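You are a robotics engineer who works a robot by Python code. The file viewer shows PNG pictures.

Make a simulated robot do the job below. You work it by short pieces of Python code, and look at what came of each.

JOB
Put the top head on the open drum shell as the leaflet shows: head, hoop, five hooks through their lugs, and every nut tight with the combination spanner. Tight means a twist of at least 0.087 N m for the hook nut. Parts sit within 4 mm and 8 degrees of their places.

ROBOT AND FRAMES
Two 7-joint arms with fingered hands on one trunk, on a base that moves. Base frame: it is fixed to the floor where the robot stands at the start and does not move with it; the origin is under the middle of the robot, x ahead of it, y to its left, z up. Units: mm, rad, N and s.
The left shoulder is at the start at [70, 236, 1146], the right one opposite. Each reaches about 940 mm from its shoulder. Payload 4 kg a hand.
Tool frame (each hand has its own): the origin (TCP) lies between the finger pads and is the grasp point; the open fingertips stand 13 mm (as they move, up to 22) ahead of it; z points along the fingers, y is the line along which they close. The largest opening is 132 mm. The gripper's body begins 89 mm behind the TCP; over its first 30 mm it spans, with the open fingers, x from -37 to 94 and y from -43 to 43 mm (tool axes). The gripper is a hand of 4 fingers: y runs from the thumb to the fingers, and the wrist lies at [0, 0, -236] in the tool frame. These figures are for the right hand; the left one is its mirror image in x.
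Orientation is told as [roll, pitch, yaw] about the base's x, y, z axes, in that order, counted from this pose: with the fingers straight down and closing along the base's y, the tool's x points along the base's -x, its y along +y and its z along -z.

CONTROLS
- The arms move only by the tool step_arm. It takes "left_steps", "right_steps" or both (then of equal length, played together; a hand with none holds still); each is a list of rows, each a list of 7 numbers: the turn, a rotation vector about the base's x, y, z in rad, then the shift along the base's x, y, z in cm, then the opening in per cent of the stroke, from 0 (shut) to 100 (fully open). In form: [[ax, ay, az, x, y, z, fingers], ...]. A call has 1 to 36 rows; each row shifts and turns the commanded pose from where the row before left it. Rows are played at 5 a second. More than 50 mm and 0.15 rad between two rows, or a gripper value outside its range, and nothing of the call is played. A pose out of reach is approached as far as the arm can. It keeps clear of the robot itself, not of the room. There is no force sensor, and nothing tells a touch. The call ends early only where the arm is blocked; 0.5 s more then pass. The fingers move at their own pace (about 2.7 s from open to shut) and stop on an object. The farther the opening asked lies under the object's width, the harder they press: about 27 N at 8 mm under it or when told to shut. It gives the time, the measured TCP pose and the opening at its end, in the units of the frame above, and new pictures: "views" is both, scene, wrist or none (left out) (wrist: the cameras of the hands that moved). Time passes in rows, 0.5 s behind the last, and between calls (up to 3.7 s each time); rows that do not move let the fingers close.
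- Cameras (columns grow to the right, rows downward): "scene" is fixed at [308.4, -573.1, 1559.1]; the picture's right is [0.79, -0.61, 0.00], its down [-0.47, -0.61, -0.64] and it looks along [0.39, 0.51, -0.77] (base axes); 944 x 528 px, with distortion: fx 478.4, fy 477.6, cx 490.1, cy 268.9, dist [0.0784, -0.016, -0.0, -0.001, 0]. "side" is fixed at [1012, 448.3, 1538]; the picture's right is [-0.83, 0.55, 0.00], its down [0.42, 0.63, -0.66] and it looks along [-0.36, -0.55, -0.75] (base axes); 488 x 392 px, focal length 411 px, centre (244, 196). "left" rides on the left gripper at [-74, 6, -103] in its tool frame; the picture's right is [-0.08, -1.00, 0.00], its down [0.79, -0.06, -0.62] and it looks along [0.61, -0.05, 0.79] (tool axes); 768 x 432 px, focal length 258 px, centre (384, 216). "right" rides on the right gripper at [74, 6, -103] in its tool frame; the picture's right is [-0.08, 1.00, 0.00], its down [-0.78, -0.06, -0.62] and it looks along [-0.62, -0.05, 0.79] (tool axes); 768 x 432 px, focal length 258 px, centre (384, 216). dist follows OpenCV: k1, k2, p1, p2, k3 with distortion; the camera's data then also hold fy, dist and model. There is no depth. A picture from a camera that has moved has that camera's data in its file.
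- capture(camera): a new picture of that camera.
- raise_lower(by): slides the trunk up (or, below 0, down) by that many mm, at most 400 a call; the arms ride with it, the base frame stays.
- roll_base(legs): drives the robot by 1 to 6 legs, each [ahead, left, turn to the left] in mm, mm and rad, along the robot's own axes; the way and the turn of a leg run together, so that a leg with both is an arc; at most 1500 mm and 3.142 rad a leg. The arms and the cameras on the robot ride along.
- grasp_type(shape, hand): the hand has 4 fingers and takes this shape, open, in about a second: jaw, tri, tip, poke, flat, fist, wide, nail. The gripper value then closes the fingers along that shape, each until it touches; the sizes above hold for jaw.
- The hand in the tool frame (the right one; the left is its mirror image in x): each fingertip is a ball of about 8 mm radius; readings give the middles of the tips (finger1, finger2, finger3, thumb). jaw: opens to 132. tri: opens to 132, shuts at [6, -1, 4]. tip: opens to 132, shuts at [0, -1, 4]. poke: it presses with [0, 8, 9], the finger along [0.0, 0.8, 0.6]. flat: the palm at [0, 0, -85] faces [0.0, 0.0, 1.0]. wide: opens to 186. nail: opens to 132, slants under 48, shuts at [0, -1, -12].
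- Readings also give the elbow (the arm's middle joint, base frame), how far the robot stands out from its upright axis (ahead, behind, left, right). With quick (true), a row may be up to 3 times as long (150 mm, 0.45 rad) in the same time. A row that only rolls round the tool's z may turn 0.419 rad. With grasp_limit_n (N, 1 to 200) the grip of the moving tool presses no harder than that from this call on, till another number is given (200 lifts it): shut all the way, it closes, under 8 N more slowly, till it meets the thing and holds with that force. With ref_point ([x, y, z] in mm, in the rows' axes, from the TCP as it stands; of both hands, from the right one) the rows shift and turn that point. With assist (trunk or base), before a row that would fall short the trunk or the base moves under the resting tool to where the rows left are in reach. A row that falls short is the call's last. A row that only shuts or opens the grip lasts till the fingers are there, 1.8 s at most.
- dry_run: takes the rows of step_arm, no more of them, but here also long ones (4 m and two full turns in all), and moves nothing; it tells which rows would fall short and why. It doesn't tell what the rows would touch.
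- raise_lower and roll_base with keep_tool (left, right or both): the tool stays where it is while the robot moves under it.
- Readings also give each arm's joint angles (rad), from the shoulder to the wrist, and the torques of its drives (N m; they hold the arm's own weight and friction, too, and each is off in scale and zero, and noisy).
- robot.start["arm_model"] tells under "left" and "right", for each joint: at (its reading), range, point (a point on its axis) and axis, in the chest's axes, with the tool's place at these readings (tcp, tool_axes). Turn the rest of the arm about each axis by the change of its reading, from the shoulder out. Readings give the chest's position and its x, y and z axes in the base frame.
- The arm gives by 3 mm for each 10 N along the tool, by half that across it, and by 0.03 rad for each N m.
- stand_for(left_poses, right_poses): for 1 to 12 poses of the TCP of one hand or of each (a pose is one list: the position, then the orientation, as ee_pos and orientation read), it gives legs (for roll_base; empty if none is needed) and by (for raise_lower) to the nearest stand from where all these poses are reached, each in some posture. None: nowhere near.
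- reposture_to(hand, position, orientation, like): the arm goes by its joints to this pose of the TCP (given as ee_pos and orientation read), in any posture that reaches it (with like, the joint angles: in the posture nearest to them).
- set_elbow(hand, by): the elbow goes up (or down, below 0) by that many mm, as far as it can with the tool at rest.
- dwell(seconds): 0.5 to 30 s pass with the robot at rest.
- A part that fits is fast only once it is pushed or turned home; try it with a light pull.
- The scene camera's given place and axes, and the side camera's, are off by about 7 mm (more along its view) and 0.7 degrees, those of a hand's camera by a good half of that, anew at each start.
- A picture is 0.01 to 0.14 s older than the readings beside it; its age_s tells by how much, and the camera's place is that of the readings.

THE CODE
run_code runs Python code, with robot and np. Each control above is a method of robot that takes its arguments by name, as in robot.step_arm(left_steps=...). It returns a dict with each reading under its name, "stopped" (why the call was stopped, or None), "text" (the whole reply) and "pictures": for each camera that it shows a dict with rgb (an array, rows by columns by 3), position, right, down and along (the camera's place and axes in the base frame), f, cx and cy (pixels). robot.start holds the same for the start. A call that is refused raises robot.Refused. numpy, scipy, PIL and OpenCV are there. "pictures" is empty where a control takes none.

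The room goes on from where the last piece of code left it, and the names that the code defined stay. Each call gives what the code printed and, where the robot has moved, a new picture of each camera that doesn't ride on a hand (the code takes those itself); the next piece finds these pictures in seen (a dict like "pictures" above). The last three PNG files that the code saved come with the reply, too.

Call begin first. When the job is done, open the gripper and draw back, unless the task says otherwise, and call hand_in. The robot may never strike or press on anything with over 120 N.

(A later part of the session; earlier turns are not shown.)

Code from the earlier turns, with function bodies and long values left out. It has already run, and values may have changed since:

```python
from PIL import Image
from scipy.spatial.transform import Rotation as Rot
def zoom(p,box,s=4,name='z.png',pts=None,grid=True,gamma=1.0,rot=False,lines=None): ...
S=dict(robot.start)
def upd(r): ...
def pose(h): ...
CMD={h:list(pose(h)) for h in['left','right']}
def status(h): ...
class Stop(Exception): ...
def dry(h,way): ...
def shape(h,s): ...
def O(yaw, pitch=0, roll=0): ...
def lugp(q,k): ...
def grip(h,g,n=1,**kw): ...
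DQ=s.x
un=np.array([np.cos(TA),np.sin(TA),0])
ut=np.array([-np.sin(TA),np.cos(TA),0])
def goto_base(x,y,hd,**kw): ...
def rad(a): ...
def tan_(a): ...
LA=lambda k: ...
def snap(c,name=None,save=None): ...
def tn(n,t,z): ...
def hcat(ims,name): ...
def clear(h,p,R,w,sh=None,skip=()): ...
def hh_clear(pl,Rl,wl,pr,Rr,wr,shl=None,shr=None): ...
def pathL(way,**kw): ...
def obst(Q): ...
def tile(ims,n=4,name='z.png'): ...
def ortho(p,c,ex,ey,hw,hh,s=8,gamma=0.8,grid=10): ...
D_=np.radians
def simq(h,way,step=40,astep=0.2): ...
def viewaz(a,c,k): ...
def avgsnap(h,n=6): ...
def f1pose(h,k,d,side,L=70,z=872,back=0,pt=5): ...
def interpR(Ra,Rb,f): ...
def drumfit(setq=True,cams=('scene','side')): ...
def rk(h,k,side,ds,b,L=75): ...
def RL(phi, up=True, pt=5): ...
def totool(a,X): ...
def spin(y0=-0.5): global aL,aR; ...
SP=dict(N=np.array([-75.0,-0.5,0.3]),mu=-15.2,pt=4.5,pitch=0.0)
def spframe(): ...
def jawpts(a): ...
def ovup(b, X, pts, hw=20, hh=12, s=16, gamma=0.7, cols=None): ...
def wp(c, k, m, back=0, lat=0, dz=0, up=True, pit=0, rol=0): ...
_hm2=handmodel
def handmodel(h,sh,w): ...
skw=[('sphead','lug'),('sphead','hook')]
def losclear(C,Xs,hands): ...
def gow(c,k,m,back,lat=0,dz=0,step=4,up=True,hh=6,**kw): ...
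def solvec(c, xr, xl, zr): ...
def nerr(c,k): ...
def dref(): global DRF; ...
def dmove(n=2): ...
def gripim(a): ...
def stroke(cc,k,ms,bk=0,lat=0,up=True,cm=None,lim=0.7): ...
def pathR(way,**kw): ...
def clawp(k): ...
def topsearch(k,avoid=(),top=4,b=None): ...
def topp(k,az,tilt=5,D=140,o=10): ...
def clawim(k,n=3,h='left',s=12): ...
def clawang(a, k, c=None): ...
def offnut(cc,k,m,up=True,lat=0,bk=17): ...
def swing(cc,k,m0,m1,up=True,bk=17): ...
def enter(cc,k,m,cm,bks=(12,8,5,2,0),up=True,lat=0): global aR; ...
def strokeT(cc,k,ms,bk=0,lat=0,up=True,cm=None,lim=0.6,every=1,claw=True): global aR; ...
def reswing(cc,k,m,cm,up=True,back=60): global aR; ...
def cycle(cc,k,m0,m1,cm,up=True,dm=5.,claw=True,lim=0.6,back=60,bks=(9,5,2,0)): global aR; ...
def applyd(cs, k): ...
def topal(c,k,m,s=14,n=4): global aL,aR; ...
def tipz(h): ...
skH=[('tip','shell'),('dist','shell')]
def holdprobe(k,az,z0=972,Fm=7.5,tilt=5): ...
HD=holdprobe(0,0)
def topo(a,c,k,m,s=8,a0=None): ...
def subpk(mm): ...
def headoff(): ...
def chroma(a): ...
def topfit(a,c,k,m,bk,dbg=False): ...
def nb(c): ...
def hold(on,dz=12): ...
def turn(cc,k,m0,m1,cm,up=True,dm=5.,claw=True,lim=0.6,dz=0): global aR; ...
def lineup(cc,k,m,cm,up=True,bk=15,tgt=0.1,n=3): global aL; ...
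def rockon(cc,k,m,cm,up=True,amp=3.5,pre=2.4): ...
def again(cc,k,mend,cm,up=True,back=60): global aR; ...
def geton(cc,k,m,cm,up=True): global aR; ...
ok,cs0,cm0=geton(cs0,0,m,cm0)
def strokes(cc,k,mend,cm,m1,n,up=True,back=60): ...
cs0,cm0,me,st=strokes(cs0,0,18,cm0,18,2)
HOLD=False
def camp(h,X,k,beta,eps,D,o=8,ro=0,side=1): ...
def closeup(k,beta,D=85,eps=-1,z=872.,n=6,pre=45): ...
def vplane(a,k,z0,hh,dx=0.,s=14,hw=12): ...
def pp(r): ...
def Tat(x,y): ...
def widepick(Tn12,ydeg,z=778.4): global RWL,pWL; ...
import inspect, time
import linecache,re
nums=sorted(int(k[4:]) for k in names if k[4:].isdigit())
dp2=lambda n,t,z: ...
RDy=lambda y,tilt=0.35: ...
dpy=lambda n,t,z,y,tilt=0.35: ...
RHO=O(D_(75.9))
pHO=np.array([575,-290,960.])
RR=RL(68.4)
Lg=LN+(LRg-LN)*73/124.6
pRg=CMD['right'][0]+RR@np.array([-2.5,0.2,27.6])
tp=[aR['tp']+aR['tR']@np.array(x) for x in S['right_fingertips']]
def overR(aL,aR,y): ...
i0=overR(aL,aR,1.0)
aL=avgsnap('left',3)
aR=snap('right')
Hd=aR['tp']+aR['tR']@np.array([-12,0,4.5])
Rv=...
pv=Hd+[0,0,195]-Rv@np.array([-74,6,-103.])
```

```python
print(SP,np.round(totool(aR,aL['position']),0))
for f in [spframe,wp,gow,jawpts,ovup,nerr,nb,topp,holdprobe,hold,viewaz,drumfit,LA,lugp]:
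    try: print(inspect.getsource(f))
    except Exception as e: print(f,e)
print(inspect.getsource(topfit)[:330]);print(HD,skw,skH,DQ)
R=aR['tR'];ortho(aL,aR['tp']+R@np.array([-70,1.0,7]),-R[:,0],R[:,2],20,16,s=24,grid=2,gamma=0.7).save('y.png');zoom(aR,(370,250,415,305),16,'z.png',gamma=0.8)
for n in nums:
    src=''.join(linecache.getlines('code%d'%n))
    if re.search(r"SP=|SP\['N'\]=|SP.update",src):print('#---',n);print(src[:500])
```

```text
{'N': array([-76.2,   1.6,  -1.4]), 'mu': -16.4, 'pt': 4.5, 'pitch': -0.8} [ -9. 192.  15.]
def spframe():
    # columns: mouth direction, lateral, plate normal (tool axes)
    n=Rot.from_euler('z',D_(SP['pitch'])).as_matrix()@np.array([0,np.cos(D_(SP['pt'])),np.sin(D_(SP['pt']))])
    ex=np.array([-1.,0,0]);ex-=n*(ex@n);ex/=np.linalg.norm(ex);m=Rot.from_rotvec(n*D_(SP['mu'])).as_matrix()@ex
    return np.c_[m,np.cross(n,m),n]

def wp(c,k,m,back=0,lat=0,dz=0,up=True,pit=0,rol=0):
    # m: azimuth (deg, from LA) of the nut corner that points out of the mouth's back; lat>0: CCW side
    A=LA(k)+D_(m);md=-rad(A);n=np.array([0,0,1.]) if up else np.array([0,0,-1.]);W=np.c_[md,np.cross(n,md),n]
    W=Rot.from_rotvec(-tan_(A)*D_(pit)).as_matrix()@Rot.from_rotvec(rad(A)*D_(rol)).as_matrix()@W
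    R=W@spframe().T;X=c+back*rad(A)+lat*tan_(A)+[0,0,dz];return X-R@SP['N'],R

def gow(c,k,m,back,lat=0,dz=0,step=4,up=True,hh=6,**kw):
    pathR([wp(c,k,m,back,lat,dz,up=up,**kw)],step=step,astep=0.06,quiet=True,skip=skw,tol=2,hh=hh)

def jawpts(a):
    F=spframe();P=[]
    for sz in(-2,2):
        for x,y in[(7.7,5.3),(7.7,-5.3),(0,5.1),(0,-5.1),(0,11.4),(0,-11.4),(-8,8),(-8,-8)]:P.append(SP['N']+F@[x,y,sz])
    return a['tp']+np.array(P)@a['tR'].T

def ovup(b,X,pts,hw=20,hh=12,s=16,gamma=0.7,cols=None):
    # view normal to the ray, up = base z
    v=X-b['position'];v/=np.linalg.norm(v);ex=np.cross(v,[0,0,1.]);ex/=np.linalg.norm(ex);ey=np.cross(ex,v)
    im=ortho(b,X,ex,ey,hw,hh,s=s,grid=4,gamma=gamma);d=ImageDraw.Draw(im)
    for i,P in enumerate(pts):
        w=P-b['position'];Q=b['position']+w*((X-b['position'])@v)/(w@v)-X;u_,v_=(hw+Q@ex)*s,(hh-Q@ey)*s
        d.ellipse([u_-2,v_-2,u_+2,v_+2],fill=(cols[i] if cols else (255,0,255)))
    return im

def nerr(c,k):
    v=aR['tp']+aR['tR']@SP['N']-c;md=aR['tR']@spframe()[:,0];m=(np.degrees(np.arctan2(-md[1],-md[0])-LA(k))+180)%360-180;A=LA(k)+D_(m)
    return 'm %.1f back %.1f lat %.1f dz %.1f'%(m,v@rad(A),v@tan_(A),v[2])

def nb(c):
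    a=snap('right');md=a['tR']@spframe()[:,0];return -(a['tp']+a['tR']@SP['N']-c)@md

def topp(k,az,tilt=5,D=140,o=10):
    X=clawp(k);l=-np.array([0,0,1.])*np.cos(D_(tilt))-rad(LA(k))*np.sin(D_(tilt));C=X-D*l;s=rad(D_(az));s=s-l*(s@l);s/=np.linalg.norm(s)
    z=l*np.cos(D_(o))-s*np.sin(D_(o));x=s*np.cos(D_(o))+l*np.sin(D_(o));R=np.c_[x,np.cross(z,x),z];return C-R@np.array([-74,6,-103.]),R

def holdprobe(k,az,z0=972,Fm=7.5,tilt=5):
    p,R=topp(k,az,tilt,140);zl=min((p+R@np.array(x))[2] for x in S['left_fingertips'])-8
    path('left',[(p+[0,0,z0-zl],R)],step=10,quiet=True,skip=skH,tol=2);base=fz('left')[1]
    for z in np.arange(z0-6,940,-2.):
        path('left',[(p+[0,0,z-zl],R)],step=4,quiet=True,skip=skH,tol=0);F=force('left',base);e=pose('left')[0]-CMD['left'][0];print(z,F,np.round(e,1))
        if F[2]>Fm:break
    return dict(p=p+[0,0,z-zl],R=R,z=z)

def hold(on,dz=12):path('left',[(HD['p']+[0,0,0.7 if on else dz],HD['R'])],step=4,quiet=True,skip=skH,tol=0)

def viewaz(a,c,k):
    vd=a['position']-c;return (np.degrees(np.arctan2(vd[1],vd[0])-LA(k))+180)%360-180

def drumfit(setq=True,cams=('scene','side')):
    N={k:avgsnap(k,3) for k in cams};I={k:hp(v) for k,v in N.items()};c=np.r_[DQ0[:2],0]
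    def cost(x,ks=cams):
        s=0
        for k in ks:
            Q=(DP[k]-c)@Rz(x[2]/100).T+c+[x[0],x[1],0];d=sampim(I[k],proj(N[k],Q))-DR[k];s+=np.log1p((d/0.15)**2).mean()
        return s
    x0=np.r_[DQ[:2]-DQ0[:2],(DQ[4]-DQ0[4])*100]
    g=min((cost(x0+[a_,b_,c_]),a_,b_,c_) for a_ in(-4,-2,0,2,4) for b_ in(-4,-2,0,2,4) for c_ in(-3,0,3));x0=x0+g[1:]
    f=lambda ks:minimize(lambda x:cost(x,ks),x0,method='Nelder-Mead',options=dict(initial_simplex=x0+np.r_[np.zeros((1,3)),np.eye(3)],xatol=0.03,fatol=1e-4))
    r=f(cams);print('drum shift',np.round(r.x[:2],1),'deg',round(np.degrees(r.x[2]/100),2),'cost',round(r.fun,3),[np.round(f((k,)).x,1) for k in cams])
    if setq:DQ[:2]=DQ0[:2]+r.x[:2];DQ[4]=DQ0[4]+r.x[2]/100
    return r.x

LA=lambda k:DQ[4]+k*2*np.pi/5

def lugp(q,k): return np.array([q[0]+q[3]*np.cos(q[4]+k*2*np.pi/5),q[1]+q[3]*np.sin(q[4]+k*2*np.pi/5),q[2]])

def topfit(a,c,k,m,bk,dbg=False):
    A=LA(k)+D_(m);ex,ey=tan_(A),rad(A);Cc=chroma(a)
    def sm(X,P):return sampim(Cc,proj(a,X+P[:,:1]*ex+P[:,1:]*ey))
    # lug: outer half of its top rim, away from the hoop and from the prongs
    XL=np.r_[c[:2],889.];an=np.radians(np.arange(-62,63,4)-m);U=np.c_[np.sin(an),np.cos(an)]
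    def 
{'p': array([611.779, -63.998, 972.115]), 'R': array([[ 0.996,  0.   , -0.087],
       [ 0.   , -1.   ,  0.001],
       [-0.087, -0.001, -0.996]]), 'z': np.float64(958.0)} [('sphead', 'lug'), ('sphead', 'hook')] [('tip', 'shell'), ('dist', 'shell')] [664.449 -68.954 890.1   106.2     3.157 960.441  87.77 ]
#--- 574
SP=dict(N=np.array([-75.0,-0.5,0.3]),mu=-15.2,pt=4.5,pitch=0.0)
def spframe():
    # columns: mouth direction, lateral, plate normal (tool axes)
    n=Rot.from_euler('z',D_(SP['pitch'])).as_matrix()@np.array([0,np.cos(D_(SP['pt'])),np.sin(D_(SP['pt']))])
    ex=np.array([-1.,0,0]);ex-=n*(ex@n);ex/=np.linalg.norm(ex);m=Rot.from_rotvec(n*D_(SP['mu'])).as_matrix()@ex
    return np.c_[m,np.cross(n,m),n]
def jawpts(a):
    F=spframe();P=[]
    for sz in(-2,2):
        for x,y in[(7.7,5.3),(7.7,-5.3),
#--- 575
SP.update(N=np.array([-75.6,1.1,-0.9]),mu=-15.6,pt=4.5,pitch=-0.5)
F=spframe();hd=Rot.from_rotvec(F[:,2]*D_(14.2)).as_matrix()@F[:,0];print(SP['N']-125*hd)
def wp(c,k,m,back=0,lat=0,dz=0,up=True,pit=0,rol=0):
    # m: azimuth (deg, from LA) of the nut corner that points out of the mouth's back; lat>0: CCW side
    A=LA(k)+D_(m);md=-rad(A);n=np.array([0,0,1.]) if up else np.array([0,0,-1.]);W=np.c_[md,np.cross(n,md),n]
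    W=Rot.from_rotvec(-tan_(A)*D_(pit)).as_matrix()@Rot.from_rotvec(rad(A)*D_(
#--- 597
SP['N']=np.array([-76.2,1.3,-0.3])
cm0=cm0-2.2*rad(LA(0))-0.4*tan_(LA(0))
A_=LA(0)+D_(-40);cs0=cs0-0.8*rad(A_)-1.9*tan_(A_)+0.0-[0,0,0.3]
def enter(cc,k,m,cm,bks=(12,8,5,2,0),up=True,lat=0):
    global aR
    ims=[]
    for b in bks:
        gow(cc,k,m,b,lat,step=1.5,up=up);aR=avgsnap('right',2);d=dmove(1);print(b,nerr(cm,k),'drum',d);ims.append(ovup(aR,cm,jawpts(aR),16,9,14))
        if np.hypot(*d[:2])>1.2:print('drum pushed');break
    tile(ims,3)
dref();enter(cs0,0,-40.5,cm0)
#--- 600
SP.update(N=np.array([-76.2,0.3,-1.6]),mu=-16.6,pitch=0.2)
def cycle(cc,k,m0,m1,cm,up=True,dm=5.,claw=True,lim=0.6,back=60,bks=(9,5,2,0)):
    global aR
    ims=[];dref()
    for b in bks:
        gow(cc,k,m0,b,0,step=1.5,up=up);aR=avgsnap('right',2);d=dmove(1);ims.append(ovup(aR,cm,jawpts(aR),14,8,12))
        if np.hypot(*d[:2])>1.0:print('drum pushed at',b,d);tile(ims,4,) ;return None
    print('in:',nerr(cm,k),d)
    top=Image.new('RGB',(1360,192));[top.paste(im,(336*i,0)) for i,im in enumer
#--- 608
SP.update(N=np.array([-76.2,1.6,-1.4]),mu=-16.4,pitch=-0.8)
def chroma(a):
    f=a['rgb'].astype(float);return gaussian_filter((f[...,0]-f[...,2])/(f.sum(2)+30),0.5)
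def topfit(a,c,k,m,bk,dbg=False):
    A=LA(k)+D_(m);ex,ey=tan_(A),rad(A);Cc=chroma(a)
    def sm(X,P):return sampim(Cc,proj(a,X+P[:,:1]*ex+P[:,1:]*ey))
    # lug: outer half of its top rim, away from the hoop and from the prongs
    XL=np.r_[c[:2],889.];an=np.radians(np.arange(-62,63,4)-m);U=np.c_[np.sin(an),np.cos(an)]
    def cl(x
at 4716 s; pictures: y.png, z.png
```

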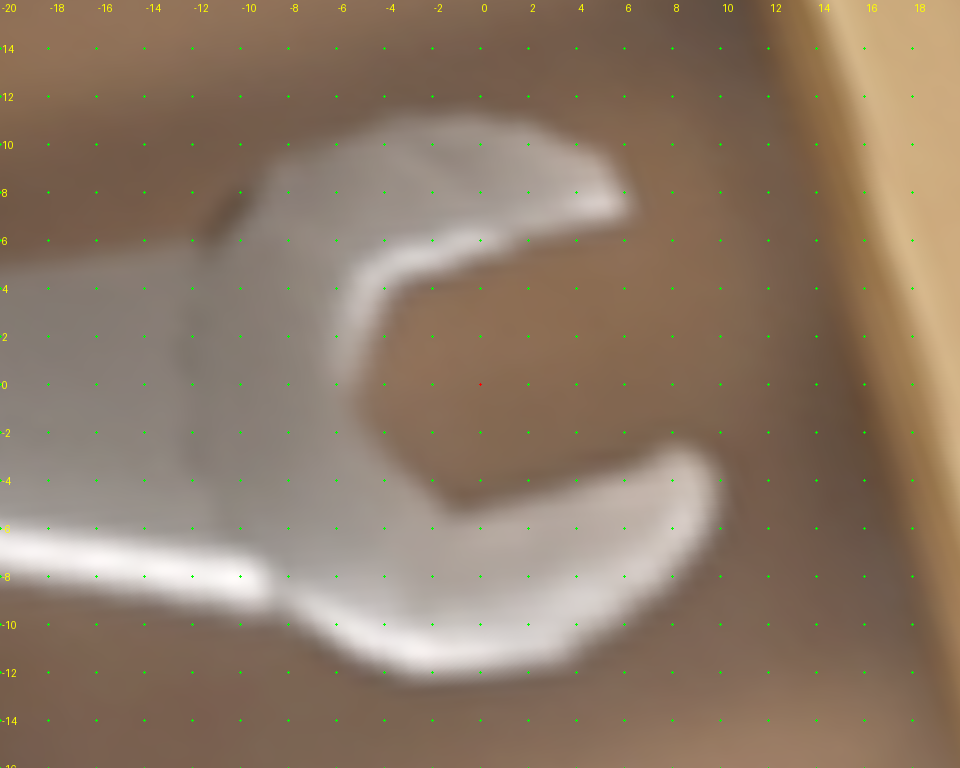

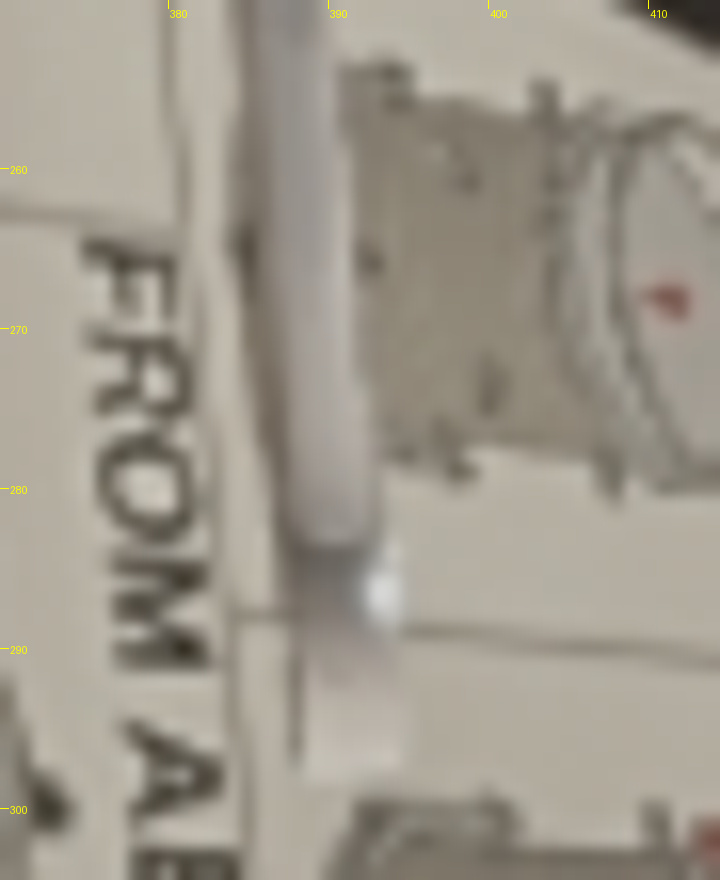

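```python
SP.update(N=np.array([-70.3,-0.3,6.0]),mu=14.2,pt=4.0,pitch=0.0)
def handmodel(h,sh,w):
    Sp,Nm=_hm2(h,sh,w)
    if h=='right' and HOLD:
        F=spframe();hd=Rot.from_rotvec(-F[:,2]*D_(14.2)*np.sign(SP['mu'])).as_matrix()@F[:,0]
        E=[np.r_[SP['N']-L*hd,5.2] for L in range(20,121,10)]+[np.r_[SP['N']-125*hd,8]];n1=len(E)
        E+=[np.r_[SP['N']+F@[x,y,0],r] for x,y,r in[(6,6.8,2),(6,-6.8,2),(1,8.5,2.8),(1,-8.5,2.8),(-5,7.5,2.8),(-5,-7.5,2.8),(-9,0,3)]]
        Sp=np.vstack([Sp,E]);Nm=np.r_[Nm,['sphandle']*n1,['sphead']*(len(E)-n1)]
    return Sp,Nm
HOLD=True
X=aR['tp']+aR['tR']@SP['N'];F=spframe();hd=Rot.from_rotvec(-F[:,2]*D_(14.2)).as_matrix()@F[:,0];Xr=aR['tp']+aR['tR']@(SP['N']-125*hd);print(SP['N']-125*hd)
hcat([ovup(aR,X,jawpts(aR),18,10,16),ovup(aR,Xr,[Xr+[0,0,3.5],Xr-[0,0,3.5]],18,10,16)],'z.png')
GI0=avgsnap('right',3)
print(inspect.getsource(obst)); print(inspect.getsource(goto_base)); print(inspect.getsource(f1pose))
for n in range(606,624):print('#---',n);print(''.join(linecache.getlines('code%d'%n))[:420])
```

```text
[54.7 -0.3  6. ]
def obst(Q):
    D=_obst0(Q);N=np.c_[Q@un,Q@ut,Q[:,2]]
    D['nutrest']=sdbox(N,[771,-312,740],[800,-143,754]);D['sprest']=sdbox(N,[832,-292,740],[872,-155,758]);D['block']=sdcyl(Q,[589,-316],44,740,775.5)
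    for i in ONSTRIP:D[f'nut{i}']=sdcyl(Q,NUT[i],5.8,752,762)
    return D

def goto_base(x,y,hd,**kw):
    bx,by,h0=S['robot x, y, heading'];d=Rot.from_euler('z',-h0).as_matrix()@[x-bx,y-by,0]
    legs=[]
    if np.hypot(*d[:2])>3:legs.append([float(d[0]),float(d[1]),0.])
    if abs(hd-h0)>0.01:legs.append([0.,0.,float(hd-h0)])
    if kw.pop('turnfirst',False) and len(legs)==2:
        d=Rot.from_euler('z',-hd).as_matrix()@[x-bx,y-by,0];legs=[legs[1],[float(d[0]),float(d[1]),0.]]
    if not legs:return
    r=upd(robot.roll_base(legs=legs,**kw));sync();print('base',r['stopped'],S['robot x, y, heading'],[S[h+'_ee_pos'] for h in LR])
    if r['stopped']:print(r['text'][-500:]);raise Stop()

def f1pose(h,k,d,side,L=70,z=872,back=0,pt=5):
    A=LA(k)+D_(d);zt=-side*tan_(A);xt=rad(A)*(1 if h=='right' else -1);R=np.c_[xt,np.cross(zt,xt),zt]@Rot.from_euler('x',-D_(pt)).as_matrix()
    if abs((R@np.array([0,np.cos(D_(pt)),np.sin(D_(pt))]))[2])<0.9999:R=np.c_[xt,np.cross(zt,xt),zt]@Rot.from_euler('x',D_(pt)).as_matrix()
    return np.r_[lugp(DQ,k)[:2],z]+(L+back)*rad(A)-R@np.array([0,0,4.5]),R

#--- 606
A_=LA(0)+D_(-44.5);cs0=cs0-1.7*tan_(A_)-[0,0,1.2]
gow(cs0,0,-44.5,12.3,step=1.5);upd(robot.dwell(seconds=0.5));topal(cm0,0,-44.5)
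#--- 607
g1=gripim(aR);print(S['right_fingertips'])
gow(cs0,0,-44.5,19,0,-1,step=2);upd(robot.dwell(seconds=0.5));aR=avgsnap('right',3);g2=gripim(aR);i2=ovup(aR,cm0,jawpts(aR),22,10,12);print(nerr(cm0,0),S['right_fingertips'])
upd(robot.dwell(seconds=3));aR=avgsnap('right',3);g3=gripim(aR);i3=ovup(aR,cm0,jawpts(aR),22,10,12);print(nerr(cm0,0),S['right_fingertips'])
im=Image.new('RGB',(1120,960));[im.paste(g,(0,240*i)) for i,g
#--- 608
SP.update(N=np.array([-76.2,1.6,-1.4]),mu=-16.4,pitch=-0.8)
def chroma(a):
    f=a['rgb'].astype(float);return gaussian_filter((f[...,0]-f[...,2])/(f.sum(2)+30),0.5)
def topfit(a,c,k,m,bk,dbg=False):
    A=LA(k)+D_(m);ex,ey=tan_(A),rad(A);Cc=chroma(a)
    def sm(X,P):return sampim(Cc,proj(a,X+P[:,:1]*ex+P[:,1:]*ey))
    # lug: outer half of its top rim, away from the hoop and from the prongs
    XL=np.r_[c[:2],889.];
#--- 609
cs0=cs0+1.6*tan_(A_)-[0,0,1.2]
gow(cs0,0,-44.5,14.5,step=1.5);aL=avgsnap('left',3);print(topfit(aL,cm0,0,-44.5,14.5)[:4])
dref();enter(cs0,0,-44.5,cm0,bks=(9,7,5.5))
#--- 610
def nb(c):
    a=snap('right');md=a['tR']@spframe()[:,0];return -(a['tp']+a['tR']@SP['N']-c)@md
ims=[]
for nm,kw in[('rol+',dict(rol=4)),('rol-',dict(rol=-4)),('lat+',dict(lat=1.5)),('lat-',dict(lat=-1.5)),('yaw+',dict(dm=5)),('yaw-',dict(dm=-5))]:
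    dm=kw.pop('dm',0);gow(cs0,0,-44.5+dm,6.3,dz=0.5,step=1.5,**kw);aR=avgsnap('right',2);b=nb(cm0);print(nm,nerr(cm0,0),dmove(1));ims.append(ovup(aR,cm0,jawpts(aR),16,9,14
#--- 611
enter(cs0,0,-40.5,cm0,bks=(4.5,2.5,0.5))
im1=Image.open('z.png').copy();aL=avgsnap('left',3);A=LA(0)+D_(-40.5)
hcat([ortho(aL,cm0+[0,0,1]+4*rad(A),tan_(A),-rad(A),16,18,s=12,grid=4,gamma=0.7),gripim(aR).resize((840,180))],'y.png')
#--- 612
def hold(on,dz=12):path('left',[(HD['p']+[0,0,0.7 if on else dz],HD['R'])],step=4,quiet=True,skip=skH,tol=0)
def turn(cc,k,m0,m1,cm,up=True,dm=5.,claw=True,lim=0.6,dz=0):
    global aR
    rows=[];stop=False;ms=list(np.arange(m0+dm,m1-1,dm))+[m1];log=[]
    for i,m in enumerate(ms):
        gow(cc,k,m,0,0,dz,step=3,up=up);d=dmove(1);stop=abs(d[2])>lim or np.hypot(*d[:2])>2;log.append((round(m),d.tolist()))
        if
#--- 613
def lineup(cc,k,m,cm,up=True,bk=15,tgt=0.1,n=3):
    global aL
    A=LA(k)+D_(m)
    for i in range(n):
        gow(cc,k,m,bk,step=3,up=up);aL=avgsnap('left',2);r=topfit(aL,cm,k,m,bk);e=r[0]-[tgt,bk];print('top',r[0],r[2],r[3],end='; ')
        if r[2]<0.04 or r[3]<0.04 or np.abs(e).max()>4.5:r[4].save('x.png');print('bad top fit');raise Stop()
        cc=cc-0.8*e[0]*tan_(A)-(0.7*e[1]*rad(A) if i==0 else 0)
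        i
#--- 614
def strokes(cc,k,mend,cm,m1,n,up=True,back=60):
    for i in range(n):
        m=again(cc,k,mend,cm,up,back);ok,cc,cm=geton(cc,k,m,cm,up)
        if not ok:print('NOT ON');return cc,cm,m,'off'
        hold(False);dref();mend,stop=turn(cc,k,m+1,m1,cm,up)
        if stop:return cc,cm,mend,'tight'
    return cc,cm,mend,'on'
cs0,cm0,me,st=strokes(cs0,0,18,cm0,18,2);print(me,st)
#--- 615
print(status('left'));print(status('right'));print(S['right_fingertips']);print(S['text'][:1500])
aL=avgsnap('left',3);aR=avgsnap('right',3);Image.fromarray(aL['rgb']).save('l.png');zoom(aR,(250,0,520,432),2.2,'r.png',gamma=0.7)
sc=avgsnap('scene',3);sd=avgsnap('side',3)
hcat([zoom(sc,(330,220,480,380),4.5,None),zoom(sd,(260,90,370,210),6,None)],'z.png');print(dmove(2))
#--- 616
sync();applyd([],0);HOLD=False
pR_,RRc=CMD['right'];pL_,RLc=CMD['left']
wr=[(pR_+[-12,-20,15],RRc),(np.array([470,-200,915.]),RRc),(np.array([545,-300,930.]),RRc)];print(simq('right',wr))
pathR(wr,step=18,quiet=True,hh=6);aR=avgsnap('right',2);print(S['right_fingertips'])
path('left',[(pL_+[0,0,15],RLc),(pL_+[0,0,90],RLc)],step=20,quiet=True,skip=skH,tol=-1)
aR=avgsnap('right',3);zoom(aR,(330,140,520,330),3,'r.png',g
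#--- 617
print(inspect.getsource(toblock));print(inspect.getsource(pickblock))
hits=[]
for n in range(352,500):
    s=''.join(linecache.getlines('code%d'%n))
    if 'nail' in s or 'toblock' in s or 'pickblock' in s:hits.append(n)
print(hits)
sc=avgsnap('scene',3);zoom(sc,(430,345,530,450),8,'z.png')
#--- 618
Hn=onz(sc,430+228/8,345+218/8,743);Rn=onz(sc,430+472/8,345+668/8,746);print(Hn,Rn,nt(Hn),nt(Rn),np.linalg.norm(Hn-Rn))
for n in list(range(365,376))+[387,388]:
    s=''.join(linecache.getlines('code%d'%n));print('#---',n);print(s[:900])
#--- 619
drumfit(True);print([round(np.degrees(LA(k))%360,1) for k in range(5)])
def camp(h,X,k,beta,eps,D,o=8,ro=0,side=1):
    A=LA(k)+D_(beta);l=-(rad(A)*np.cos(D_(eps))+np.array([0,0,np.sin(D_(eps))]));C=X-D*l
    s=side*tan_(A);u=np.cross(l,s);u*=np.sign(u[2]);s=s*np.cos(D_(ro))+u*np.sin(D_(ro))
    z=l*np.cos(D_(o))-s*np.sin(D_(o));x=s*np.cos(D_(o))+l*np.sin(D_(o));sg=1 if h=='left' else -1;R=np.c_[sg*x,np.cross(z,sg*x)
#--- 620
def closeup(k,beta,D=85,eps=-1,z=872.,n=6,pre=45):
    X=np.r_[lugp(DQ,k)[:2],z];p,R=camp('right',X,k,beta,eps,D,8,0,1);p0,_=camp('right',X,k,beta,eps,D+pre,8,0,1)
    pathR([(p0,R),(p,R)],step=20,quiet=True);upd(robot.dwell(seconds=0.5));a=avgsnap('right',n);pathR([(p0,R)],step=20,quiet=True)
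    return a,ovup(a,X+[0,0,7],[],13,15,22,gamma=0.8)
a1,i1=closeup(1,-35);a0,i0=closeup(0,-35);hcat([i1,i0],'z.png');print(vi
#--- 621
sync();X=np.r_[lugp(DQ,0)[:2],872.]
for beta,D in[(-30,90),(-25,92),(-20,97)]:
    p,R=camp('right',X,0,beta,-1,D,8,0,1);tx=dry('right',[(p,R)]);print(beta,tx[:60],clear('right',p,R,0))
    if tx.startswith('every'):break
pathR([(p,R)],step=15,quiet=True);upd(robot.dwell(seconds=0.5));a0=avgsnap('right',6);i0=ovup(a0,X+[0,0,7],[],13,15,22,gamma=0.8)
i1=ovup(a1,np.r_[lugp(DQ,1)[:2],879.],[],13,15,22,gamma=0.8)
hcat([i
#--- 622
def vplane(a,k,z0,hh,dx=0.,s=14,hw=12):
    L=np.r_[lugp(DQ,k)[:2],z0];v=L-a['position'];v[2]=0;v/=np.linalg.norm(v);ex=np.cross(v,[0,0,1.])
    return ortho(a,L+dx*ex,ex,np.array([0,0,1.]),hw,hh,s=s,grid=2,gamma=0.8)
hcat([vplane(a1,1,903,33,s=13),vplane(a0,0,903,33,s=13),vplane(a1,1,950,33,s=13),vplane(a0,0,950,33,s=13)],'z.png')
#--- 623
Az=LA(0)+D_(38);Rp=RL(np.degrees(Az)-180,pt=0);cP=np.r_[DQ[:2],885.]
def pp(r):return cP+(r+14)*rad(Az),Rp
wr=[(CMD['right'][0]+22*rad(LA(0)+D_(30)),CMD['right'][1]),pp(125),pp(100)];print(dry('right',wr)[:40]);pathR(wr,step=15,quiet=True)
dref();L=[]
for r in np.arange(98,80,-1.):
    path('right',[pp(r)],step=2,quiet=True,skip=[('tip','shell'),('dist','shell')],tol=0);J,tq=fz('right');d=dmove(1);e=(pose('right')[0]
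at 4716 s; pictures: z.png
```

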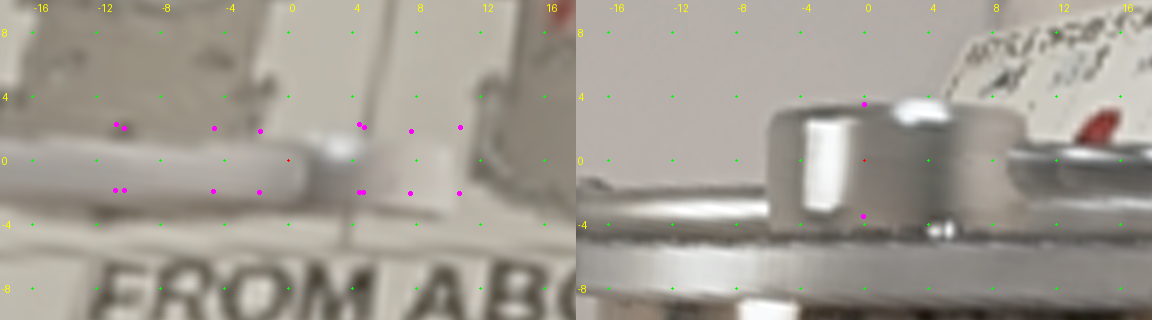

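```python
SP.update(N=np.array([-70.7,-1.1,5.3]),mu=14.2,pt=4.0,pitch=0.15)
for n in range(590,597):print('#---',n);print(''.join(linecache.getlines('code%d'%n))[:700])
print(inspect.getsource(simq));print(cs0,cm0,lugp(DQ,0))
```

```text
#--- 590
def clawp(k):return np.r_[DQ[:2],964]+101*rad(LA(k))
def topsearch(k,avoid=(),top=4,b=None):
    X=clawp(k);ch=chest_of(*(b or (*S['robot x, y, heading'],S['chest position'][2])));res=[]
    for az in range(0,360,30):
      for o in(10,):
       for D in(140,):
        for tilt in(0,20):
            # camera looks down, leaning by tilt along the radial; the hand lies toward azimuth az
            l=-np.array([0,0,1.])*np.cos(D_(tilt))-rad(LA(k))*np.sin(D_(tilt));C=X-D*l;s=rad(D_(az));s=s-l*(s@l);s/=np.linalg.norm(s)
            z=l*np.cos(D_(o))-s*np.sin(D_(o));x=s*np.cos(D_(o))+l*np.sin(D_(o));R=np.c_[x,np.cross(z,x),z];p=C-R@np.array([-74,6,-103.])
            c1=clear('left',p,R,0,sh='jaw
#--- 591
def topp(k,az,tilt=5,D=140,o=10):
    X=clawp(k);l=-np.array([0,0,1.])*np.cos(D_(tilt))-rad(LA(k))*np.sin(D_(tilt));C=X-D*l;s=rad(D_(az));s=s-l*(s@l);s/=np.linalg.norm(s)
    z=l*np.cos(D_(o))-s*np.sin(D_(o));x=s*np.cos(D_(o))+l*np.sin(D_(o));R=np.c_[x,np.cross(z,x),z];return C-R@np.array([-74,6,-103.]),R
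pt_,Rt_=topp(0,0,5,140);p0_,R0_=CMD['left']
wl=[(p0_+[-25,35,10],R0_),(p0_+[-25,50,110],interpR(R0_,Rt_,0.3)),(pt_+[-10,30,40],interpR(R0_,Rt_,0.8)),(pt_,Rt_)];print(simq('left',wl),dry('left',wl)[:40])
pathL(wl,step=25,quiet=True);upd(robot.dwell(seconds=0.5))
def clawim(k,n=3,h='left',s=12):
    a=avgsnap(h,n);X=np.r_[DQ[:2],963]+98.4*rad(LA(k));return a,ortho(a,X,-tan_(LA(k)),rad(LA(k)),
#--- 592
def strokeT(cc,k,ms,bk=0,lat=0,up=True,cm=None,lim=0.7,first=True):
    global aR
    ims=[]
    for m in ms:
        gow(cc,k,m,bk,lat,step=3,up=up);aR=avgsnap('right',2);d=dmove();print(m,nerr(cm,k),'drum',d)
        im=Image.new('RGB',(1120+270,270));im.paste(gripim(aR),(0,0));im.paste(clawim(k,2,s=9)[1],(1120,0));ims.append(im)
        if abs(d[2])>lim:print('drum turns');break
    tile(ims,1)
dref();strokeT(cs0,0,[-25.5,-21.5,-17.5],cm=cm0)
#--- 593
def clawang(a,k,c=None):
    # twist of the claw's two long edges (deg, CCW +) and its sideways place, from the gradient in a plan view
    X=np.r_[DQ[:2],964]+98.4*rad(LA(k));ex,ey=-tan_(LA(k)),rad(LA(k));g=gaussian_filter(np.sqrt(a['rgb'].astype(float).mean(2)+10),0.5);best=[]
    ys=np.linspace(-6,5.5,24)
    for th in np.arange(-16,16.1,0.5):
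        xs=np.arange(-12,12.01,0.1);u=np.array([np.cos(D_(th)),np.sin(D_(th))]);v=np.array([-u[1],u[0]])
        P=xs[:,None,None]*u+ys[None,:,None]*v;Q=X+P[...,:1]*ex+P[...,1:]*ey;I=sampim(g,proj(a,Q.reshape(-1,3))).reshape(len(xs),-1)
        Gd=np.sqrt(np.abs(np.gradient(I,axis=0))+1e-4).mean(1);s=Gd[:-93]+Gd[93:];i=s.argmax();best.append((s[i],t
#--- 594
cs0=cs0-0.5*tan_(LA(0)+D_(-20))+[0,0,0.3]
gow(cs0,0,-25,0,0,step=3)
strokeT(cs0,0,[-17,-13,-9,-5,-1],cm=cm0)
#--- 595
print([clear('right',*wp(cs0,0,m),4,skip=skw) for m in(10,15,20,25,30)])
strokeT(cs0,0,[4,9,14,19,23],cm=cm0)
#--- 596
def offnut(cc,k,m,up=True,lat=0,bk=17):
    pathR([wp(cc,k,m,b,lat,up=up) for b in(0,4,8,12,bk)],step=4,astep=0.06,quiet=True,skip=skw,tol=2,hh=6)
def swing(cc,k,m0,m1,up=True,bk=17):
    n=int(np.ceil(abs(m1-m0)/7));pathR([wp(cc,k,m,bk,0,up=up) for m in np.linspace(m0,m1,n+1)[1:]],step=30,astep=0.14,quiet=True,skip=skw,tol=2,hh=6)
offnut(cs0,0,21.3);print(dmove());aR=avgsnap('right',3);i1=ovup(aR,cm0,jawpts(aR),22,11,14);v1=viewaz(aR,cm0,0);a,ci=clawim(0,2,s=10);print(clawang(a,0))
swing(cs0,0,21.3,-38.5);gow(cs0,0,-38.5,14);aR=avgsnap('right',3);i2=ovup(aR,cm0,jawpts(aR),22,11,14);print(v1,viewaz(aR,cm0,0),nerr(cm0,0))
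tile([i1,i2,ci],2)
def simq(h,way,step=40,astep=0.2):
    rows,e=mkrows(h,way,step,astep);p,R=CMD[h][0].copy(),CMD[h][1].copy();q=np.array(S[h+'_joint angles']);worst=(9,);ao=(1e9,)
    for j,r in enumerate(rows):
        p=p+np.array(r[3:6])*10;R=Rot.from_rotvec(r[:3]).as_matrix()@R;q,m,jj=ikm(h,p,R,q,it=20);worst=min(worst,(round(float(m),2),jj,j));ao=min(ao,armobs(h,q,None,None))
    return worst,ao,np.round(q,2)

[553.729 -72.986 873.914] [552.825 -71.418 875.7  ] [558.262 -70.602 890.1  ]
at 4716 s; pictures: none, as the robot has not moved
```

```python
pL_,RL_=CMD['left']
pathL([(pL_+[0,20,50],RL_),(np.array([620,-20,1100.]),O(D_(130)))],step=30,quiet=True)
shape('left','jaw');grip('left',0,2,grasp_limit_n=8)
pathR([(np.array([530,-340,1040.]),RL(68.4))],step=25,quiet=True,grasp_limit_n=12)
goto_base(20,-54,-0.2);aR=avgsnap('right',2);print(S['right_fingertips']);tile([gripim(GI0),gripim(aR)],1)
drumfit(True)
c0=np.r_[lugp(DQ,0)[:2],874.4]
for m in(-102,-72,-42,-12,18,40):print(m,clear('right',*wp(c0,0,m),4,skip=skw),clear('right',*wp(c0,0,m,17),4,skip=skw))
wr=[wp(c0+[0,0,100],0,-10,60),wp(c0,0,-10,50)]+[wp(c0,0,m,17) for m in(-20,-42,-72,-102,-72,-42,-12,18,40)];print(simq('right',wr));print(dry('right',wr)[:200])
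```

```text
hand-hand (50.6, 'fintip', 'fin')
base None [17.5, -53.6, -0.205] [[496.8, 120.5, 1100.6], [437.9, -207.5, 1040.0]]
[[22.2, 7.0, 6.8], [-0.2, 7.1, 4.7], [-22.7, 6.0, 4.9], [-0.5, -9.9, 3.3]]
drum shift [ 8.6 -6.7] deg 12.1 cost 4.29 [array([ 9.8, -6.3, 20.8]), array([ 7.1, -7.4, 20.3])]
-102 (-3.0, 'thumbdist', 'low4') (3.8, 'sphead', 'shell')
-72 (6.0, 'sphead', 'shell') (12.8, 'sphead', 'shell')
-42 (6.2, 'sphead', 'shell') (19.5, 'sphead', 'shell')
-12 (7.9, 'sphandle', 'lug0') (23.9, 'sphandle', 'lug0')
18 (7.5, 'sphead', 'shell') (23.9, 'sphandle', 'lug0')
40 (6.2, 'sphead', 'shell') (19.9, 'sphead', 'shell')
((-0.27, 2, 16), (37, 'block', 20), array([ 1.21,  0.34, -1.84,  1.  , -0.51,  1.56,  0.55]))
right hand would fall short: row 6, 7 (row 6: the arm would meet the robot's body; short by 38.0 mm and 0.436 rad; another posture of the arm reaches the last pose; with assist the robot looks for a p
at 4734 s; pictures: scene, side, z.png
```

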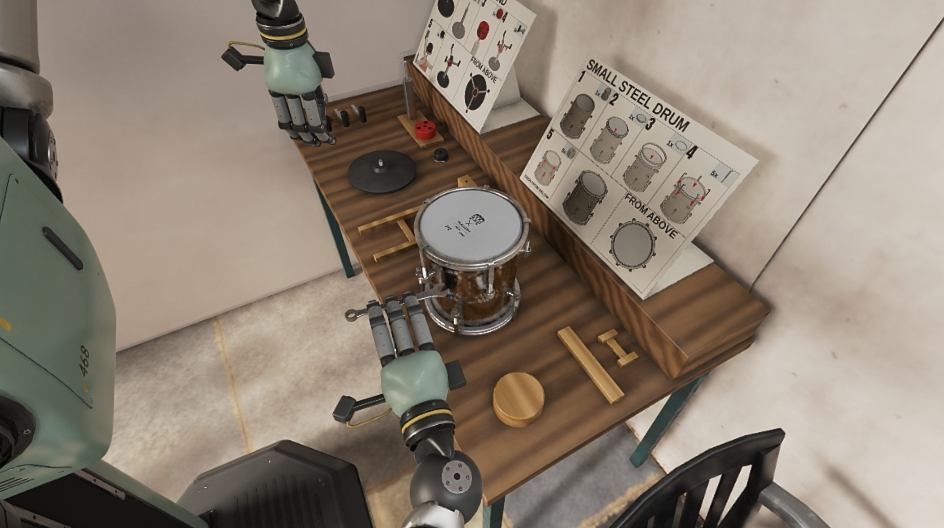

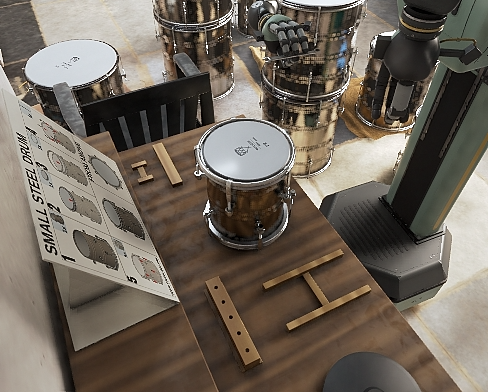

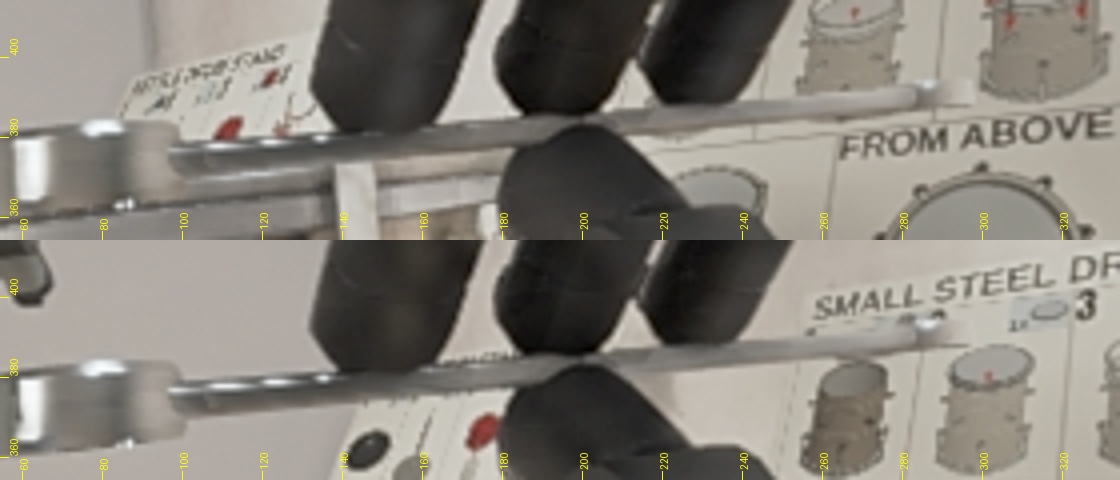

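```python
for ms in([-20,-42,-60,-72],[-20,0,18,40]):
    wr=[wp(c0+[0,0,100],0,-10,60),wp(c0,0,-10,50)]+[wp(c0,0,m,17) for m in ms];print(simq('right',wr),dry('right',wr)[:90])
wr=[wp(c0+[0,0,100],0,-10,60),wp(c0,0,-10,50),wp(c0,0,-42,30)];pathR(wr,step=25,quiet=True,skip=skw)
pt_,Rt_=topp(0,0,5,140);p0_,R0_=CMD['left']
wl=[(pt_+[-10,40,70],interpR(R0_,Rt_,0.6)),(pt_+[0,0,10],Rt_)];print(simq('left',wl),dry('left',wl)[:40],S['left_grip_width'])
pathL(wl,step=25,quiet=True);upd(robot.dwell(seconds=0.5))
cm0=np.r_[c0[:2],875.7];gow(c0,0,-42,17);aL=avgsnap('left',3);aR=avgsnap('right',3);r=topfit(aL,cm0,0,-42,17);print(r[:4],nerr(cm0,0),viewaz(aR,cm0,0))
a,ci=clawim(0,2);print(clawang(a,0));hcat([r[4],ovup(aR,cm0,jawpts(aR),24,14,14),ci],'z.png')
```

```text
((0.31, 4, 2), (90, 'slab', 24), array([ 0.23, -0.03, -1.43,  1.58,  1.15, -0.16,  0.04])) every row is in reach
right fingertips at the last pose, as now bent (base frame): [[544.0
((0.31, 4, 2), (37, 'block', 20), array([ 1.16,  0.38, -1.93,  1.03,  0.31,  1.54,  1.25])) every row is in reach
right fingertips at the last pose, as now bent (base frame): [[462.0
((0.19, 5, 0), (111, 'shell', 24), array([ 2.18,  0.19, -2.26,  1.38, -1.17,  0.77,  1.31])) every row is in reach
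left fingertips at 0.1
hand-hand (130.2, 'fintip', 'sphead')
(array([-2.78, 16.39]), array([ 0.9, -0.4]), np.float64(0.075), np.float64(0.07)) m -41.8 back 18.1 lat 0.2 dz -1.5 -20.909694338448674
(np.float64(1.0), np.float64(-0.8))
at 4747 s; pictures: scene, side, z.png
```

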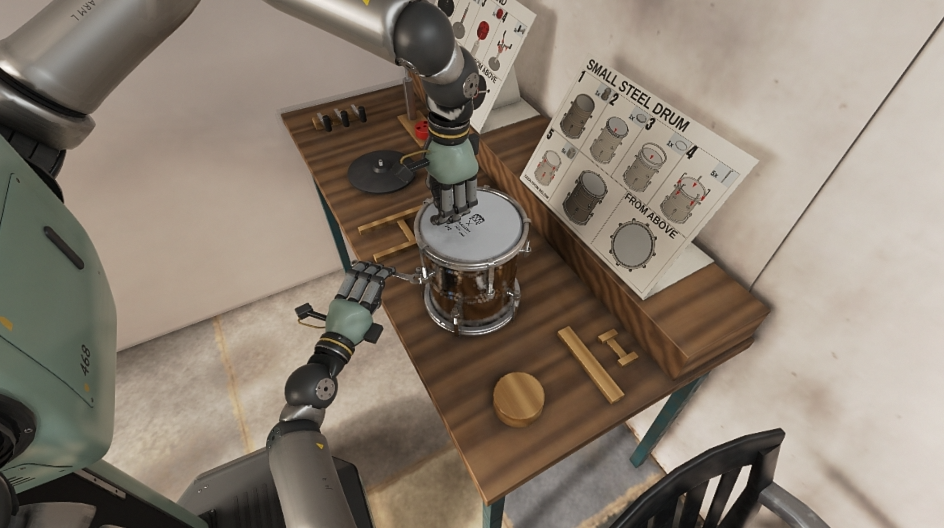

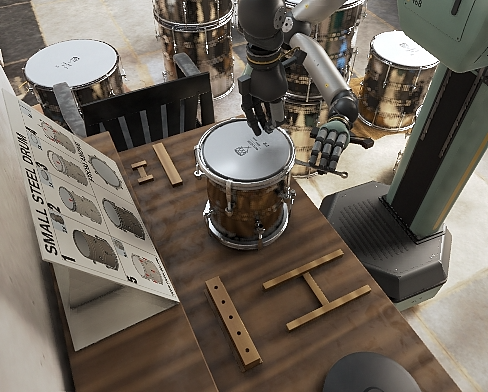

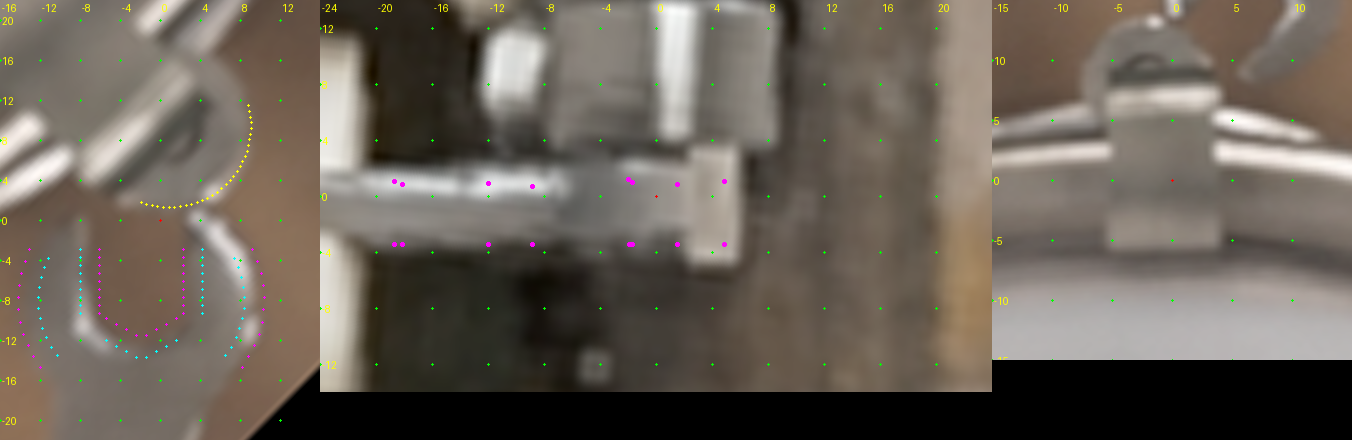

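```python
SP['N'][1]=-0.4
def lineup(cc,k,m,cm,up=True,bk=15.5,tgt=0.1,n=4):
    global aL
    A=LA(k)+D_(m);c_in=cc.copy()
    for i in range(n):
        gow(cc,k,m,bk,step=3,up=up);aL=avgsnap('left',2);r=topfit(aL,cm,k,m,bk);e=r[0]-[tgt,bk];print('top',r[0],r[2],r[3],end='; ')
        if r[2]<0.04 or r[3]<0.04 or np.abs(e).max()>4.5:r[4].save('x.png');print('bad top fit');raise Stop()
        cc=cc-0.8*e[0]*tan_(A)-(0.7*e[1]*rad(A) if i==0 else 0)
        if np.linalg.norm(cc-c_in)>5.5:r[4].save('x.png');print('lineup runs away');raise Stop()
        if abs(e[0])<0.55:break
    else:
        if abs(e[0])>1.0:r[4].save('x.png');print('lineup not converging');raise Stop()
    aR_=snap('right');cm=aR_['tp']+aR_['tR']@SP['N']-r[0][0]*tan_(A)-r[0][1]*rad(A);return cc,np.r_[cm[:2],875.7],r[4]
HD=holdprobe(0,0,Fm=4.5);print(HD['z'])
cs0=c0+2.0*tan_(LA(0)+D_(-42));dref()
ok,cs0,cm0=geton(cs0,0,-42,cm0);print(ok,dmove(),cs0-c0);tile([gripim(GI0),gripim(aR)],1)
```

```text
966.0 [-1.2  0.6  1.5] [0.6 1.5 1.5]
964.0 [-1.5  0.3  0.1] [-0.1  0.5  0.3]
962.0 [-0.6  1.9  2.7] [-0.7 -0.4  1.7]
960.0 [-0.9 -0.   4.9] [0.5 0.4 2.6]
960.0
top [-7.42 14.58] 0.017 0.092; bad top fit
Traceback (most recent call last):
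  File "code671", line 16, in <module>
    ok,cs0,cm0=geton(cs0,0,-42,cm0);print(ok,dmove(),cs0-c0);tile([gripim(GI0),gripim(aR)],1)
               ~~~~~^^^^^^^^^^^^^^^
  File "code613", line 25, in geton
    hold(True);cc,cm,i0=lineup(cc,k,m,cm,up);aR=avgsnap('right',2);i1=ovup(aR,cm,jawpts(aR),18,10,12);v=viewaz(aR,cm,k)
                        ~~~~~~^^^^^^^^^^^^^^
  File "code671", line 7, in lineup
    if r[2]<0.04 or r[3]<0.04 or np.abs(e).max()>4.5:r[4].save('x.png');print('bad top fit');raise Stop()
                                                                                             ^^^^^^^^^^^^
Stop
at 4756 s; pictures: scene, side, x.png
```

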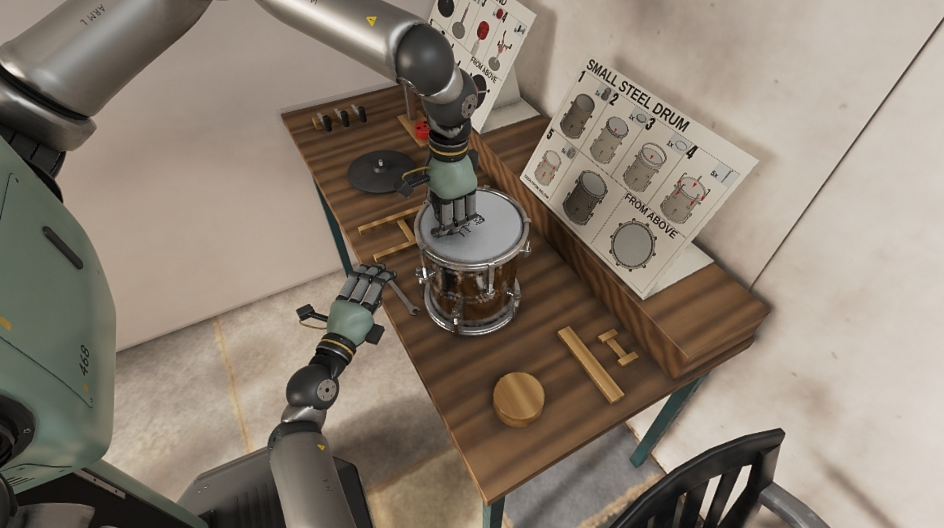

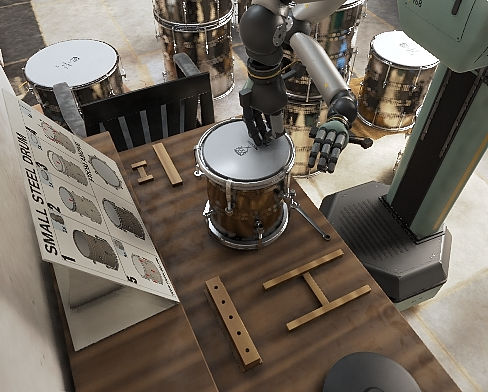

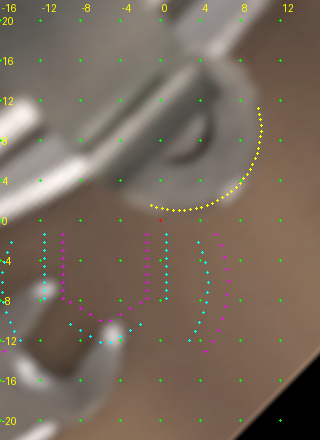

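```python
HOLD=False
print(S['right_fingertips'],S['right_grip_width'])
gq=DRF['g'];print(type(gq),getattr(gq,'shape',None),gq.min(),gq.max())
gg=np.asarray(gq,float);gg=(gg-gg.min())/(gg.max()-gg.min())*255
fake=dict(aR);fake['rgb']=np.repeat(gg[...,None],3,2).astype(np.uint8)
tile([gripim(GI0),gripim(aR),gripim(fake)],1,'y.png')
aL=avgsnap('left',3);Image.fromarray(aL['rgb']).save('l.png');ortho(aL,tn(540,40,744),ut*-1,un,110,70,s=5).save('z.png')
```

```text
[[23.3, -1.9, 2.8], [0.4, 8.1, 7.2], [-23.0, -1.8, 2.1], [0.2, 0.8, -0.6]] 0.2
<class 'numpy.ndarray'> (432, 768) 1.6607399 252.87878
at 4758 s; pictures: y.png, l.png, z.png
```

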